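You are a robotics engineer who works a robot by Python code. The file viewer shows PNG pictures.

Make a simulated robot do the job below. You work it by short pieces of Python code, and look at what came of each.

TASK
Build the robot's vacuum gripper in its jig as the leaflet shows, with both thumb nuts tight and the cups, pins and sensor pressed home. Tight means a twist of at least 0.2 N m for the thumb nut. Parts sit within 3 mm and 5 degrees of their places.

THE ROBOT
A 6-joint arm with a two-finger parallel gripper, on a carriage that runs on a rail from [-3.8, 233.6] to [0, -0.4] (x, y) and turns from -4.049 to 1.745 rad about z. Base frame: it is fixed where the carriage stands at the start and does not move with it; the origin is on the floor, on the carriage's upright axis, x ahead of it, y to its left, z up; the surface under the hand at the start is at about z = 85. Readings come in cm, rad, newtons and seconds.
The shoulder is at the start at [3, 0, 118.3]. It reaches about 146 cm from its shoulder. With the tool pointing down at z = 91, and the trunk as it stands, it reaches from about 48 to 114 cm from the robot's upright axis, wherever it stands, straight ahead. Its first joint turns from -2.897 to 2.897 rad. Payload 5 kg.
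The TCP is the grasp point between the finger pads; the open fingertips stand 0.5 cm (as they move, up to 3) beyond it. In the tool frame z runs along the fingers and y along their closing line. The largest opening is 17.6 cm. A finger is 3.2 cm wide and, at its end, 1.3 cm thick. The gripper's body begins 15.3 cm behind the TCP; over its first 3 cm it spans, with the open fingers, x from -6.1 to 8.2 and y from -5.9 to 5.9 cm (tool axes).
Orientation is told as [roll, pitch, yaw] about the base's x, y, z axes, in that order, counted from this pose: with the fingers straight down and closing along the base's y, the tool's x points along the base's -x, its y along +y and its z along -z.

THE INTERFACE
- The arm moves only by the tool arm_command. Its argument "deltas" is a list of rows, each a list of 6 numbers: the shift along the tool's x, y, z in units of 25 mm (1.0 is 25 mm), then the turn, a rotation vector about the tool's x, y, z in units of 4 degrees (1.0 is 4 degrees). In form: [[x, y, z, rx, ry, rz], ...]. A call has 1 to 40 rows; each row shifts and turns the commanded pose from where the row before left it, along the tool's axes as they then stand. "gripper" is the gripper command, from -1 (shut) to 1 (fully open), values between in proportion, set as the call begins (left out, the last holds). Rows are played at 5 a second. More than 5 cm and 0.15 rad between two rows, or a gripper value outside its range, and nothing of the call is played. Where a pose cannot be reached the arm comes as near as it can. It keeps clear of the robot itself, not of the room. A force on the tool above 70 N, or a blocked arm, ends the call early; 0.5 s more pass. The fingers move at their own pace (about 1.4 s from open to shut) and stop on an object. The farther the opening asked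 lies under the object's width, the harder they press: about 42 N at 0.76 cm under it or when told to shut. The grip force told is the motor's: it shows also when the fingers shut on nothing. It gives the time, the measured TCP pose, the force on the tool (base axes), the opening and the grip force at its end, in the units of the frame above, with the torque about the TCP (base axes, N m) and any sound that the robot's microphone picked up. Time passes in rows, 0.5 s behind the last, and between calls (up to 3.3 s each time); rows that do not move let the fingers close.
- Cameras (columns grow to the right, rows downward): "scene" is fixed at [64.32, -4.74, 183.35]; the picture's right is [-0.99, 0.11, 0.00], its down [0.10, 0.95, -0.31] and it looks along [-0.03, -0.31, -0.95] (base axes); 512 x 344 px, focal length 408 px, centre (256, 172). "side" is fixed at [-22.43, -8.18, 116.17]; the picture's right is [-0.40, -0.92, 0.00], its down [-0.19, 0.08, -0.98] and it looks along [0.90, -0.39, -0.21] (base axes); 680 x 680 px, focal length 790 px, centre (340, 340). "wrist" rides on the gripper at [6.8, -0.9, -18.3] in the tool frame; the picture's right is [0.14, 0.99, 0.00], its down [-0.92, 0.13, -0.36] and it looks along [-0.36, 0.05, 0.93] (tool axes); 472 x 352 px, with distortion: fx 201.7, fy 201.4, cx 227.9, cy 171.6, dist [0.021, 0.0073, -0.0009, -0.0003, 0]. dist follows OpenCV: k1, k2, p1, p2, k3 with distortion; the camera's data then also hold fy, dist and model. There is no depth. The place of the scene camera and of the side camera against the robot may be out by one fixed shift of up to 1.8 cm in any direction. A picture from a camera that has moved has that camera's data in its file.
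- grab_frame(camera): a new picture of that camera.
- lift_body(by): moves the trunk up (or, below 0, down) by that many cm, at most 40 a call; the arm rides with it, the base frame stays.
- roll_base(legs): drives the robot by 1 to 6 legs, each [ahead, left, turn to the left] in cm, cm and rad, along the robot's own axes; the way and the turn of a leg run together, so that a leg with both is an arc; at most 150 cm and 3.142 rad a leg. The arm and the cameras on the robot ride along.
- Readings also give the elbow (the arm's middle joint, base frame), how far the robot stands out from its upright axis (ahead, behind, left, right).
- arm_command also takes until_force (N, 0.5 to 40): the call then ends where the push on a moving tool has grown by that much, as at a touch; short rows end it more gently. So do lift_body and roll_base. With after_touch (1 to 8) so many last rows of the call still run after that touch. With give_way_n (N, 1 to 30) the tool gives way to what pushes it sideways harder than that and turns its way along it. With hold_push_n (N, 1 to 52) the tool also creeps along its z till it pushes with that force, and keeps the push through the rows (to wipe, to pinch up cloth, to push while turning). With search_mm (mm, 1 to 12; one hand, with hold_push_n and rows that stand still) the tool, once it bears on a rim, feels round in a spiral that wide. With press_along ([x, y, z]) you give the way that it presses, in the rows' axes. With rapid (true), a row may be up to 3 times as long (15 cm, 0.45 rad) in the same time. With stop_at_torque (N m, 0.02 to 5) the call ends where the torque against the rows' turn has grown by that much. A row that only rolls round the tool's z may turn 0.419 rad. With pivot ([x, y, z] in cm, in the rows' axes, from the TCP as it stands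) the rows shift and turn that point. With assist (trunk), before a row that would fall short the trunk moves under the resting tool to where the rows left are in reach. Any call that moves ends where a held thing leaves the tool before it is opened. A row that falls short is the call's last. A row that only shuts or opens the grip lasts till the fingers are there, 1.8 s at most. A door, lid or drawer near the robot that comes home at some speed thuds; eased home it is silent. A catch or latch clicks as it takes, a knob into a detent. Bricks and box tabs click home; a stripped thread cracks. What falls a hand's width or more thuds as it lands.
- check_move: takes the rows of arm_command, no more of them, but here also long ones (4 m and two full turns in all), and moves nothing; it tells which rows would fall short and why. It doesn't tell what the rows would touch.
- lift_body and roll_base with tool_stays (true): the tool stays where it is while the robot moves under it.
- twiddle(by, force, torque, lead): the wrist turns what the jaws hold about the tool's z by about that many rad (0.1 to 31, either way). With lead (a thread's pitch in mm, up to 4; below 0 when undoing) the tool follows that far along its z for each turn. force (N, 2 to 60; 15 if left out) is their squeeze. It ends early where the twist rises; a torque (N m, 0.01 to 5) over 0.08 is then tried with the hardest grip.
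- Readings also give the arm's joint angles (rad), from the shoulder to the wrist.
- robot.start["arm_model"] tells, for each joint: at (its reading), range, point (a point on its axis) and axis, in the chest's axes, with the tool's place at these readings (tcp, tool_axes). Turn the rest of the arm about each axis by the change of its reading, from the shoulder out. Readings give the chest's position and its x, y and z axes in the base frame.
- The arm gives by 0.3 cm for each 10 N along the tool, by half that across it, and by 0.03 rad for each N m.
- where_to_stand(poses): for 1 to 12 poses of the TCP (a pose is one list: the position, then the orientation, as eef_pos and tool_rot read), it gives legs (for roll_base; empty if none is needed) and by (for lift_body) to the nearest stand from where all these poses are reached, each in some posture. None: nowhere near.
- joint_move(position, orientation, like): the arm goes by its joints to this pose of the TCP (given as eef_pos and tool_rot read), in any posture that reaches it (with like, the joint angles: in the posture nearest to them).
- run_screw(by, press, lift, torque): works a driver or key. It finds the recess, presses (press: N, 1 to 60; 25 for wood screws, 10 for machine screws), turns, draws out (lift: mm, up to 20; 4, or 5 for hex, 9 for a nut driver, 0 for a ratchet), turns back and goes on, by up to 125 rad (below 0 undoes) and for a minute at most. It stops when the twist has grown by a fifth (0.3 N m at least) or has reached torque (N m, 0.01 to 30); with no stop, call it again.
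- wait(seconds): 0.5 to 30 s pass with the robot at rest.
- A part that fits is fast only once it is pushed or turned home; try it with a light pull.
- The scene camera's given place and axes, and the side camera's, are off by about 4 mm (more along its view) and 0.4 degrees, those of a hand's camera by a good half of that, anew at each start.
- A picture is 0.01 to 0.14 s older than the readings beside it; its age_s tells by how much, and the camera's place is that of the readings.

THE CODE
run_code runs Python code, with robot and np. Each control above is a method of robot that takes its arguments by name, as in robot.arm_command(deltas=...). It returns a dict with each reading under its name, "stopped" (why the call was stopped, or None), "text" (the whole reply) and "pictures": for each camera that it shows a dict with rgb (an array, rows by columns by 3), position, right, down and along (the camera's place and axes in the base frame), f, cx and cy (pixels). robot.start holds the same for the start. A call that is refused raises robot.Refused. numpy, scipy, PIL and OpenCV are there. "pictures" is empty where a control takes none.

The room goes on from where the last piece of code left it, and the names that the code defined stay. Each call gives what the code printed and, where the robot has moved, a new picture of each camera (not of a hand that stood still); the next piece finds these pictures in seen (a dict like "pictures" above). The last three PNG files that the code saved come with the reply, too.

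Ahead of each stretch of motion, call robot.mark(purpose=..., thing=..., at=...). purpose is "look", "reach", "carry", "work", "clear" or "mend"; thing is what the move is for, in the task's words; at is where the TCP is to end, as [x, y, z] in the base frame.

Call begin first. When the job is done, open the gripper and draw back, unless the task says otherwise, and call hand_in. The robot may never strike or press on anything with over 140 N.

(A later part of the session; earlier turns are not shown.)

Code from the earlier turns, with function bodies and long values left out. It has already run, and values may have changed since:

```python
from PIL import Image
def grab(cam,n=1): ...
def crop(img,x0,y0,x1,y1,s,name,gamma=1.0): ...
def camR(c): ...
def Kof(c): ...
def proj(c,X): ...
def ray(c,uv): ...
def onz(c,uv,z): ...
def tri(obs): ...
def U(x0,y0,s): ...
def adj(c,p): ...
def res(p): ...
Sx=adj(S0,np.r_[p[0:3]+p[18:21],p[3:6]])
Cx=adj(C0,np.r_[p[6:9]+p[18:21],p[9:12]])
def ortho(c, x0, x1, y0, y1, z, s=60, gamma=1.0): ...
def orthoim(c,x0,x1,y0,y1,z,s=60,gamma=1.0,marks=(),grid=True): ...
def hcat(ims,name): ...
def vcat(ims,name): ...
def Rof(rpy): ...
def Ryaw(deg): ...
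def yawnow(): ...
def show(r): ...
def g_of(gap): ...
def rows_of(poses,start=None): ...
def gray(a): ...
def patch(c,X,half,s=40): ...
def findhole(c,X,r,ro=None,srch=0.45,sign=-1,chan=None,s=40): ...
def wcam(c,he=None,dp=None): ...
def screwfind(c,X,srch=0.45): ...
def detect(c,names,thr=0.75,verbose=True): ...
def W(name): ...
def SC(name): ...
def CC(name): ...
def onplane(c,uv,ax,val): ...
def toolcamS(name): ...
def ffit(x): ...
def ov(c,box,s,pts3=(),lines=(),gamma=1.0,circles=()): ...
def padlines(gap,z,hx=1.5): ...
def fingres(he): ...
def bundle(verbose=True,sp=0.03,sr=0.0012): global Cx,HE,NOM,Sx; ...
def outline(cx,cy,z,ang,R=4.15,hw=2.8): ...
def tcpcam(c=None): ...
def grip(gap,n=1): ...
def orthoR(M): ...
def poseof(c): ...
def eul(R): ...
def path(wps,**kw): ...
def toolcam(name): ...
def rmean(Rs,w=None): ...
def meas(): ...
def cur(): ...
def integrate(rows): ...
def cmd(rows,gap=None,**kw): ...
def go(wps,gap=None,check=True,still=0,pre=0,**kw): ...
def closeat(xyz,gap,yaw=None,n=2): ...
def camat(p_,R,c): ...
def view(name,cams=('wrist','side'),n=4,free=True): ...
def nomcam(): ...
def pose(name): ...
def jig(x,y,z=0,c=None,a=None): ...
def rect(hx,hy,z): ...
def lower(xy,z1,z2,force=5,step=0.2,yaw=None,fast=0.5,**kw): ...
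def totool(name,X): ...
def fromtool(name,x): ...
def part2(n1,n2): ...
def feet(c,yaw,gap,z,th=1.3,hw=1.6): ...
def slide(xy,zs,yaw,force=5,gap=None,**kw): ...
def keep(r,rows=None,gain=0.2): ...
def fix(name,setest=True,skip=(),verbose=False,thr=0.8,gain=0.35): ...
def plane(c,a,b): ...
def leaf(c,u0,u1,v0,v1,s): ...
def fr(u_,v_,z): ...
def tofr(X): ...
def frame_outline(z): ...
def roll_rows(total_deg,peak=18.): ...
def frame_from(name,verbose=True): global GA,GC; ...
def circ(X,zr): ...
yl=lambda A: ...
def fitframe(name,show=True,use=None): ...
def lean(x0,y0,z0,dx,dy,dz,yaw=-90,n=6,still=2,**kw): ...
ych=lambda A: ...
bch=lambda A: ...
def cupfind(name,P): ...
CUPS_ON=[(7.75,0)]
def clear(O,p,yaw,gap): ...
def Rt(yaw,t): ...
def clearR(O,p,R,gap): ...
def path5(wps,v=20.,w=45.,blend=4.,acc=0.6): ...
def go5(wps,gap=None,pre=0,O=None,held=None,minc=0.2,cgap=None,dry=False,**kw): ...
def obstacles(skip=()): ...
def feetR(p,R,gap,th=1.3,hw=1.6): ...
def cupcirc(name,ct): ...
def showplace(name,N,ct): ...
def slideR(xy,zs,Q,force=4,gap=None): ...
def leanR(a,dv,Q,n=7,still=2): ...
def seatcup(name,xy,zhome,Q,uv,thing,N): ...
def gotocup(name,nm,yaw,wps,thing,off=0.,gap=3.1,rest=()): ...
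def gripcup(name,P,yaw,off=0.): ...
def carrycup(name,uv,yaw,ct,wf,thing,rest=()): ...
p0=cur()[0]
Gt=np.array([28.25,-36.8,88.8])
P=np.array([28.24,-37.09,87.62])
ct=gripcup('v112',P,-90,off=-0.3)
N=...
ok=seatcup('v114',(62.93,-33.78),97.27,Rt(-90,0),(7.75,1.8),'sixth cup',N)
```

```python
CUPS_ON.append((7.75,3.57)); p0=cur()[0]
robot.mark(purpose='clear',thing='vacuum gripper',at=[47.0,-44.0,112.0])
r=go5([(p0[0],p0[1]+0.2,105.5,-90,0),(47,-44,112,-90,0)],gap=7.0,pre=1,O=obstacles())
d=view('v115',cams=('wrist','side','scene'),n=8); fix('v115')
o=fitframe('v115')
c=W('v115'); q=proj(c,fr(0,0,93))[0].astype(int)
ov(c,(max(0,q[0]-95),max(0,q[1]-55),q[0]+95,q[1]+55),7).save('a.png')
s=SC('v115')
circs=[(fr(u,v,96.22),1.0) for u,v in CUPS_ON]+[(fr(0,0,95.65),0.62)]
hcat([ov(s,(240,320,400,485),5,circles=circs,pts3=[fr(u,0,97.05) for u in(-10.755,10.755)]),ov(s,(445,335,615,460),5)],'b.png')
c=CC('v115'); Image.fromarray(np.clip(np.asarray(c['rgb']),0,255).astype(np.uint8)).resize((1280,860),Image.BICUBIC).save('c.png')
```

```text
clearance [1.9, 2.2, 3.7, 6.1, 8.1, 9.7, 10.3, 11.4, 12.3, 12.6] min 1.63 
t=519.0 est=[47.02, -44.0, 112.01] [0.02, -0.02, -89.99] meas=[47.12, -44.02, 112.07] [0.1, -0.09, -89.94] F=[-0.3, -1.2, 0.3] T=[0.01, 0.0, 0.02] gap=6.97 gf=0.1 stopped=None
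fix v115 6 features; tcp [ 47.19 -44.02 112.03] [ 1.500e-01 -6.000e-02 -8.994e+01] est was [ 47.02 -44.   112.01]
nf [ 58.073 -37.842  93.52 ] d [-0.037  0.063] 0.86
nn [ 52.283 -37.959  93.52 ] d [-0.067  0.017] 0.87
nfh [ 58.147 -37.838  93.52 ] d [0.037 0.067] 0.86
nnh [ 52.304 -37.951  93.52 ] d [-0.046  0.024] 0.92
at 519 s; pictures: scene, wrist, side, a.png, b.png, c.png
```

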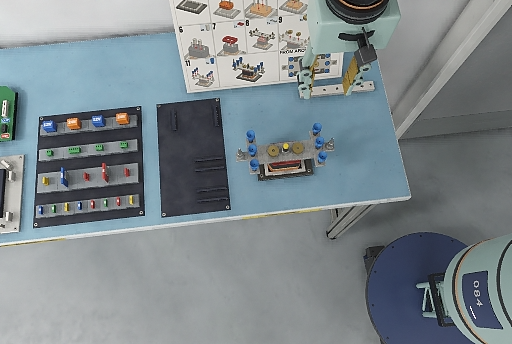

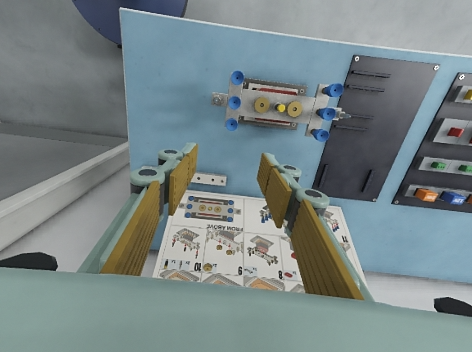

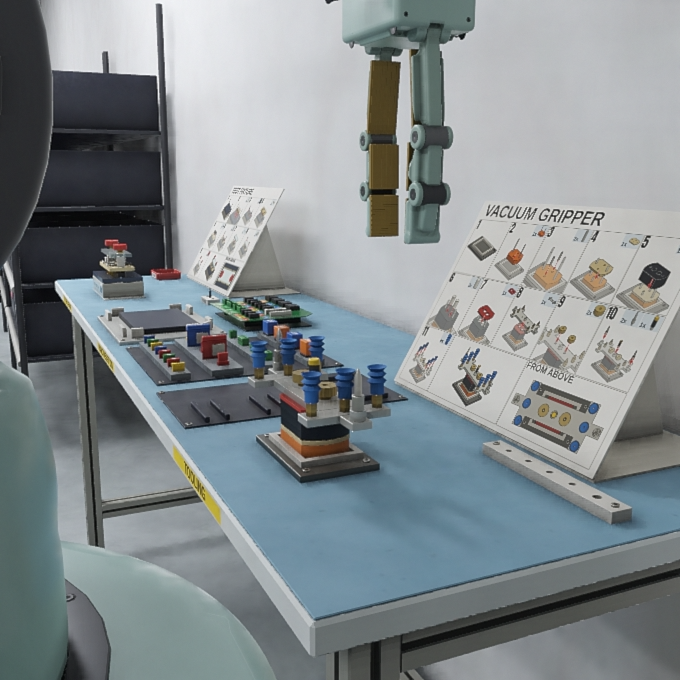

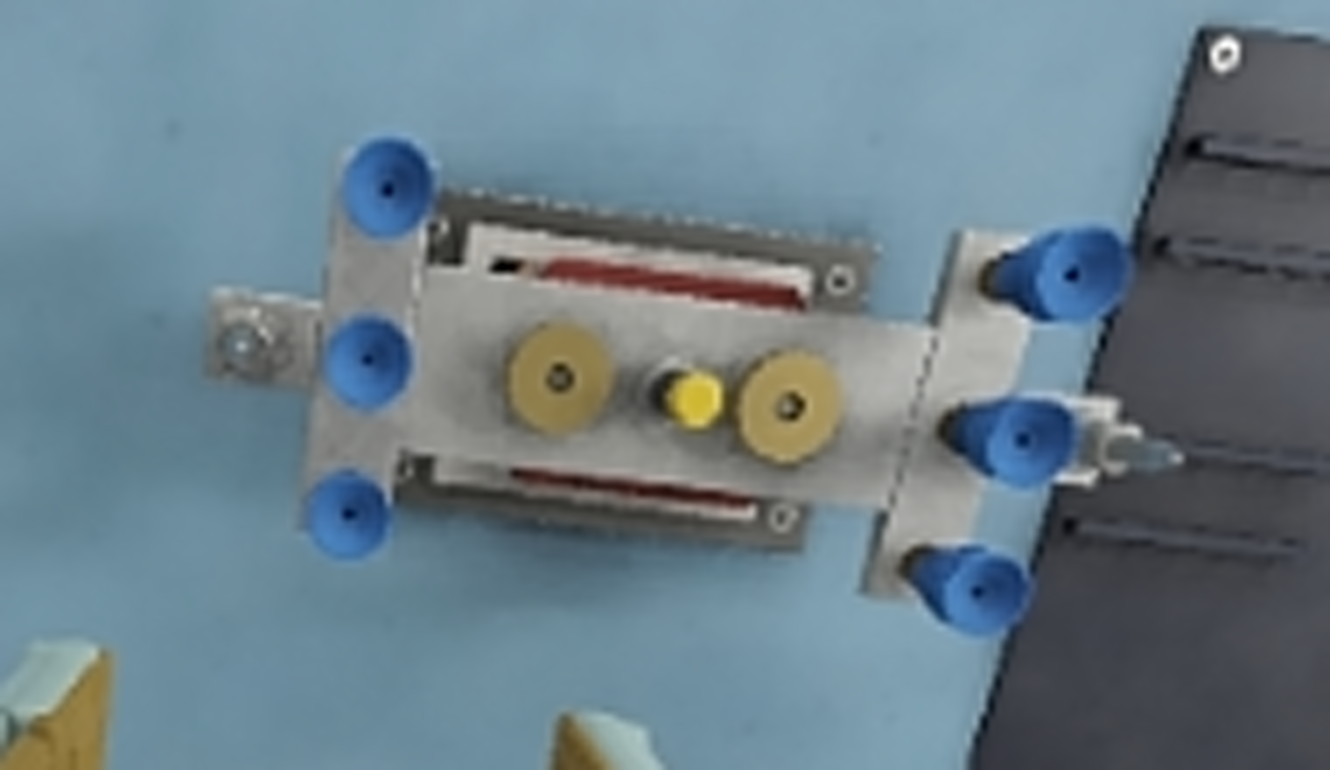

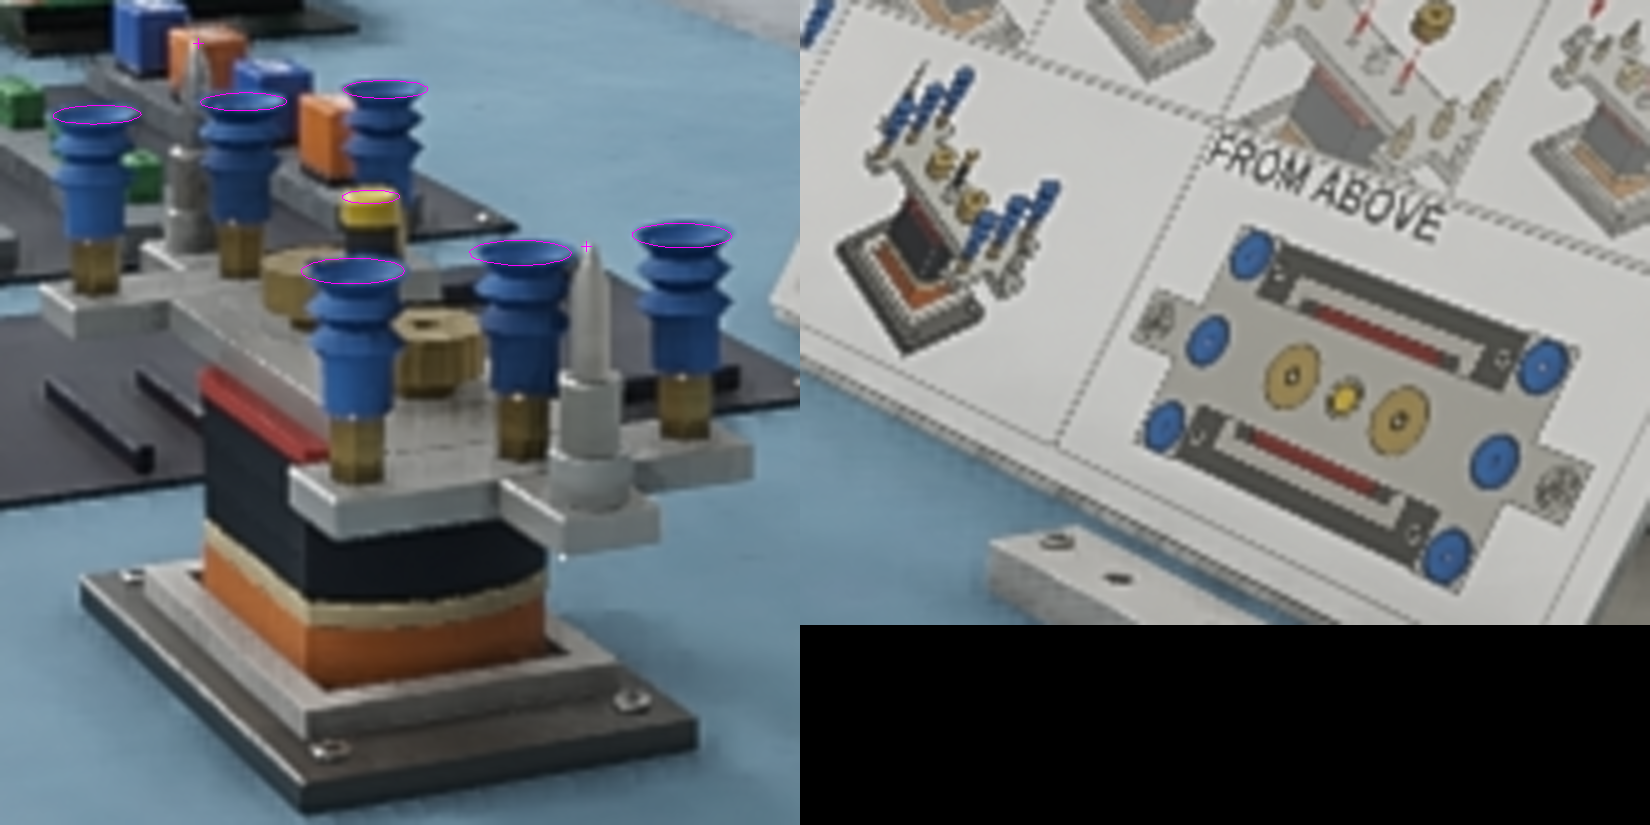

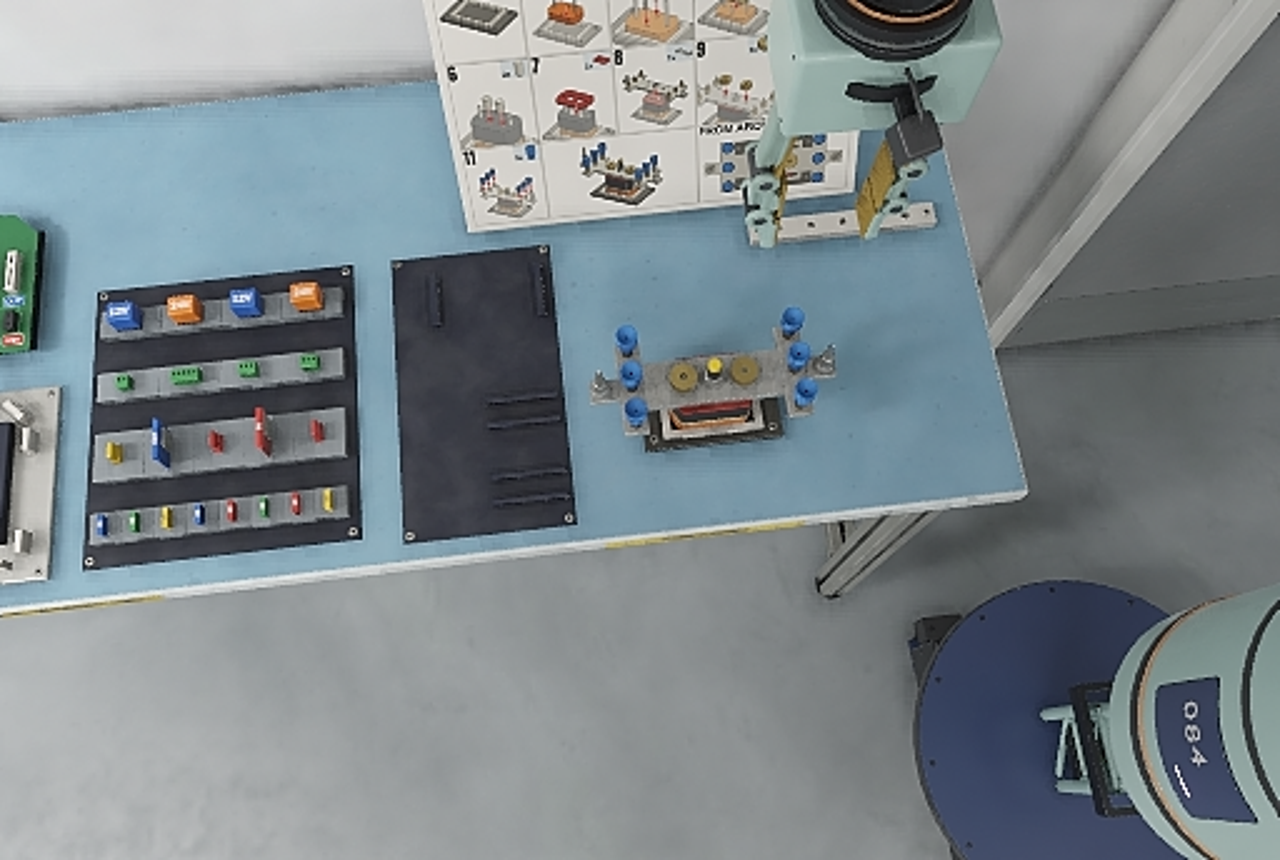

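```python
ims=[]
for a,b in((Sx,SC('v115')),(Cx,CC('v115'))):
    A=np.asarray(a['rgb'],float); Bm=np.asarray(b['rgb'],float); Bm=Bm*np.median(A)/np.median(Bm)
    ims.append(Image.fromarray(np.clip(128+(Bm-A)*1.5,0,255).astype(np.uint8)))
ims[1]=ims[1].resize((1012,680)); hcat(ims,'a.png')
```

```text
at 519 s; pictures: a.png
```

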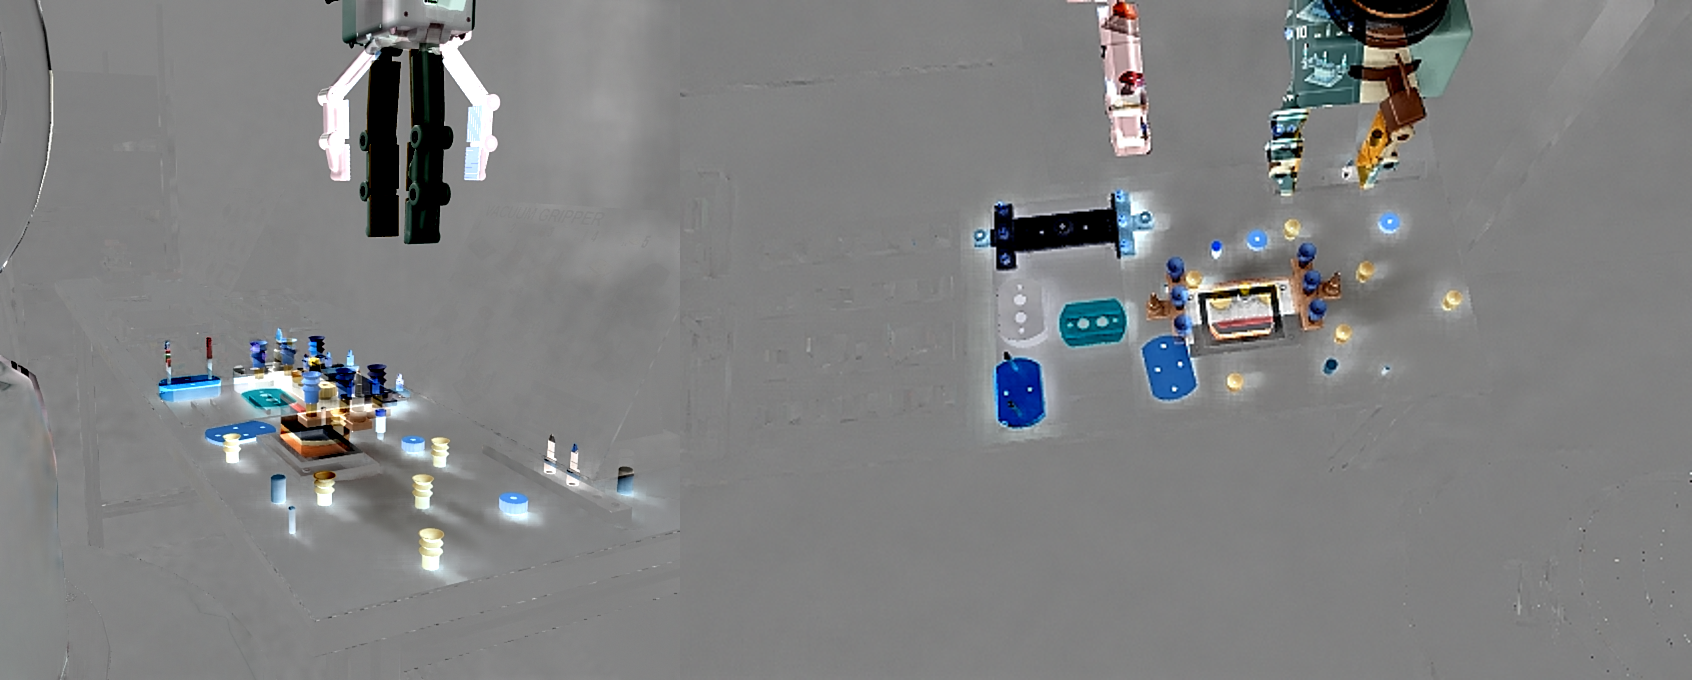

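Request:
hand_in()

```text
Handed in.
```

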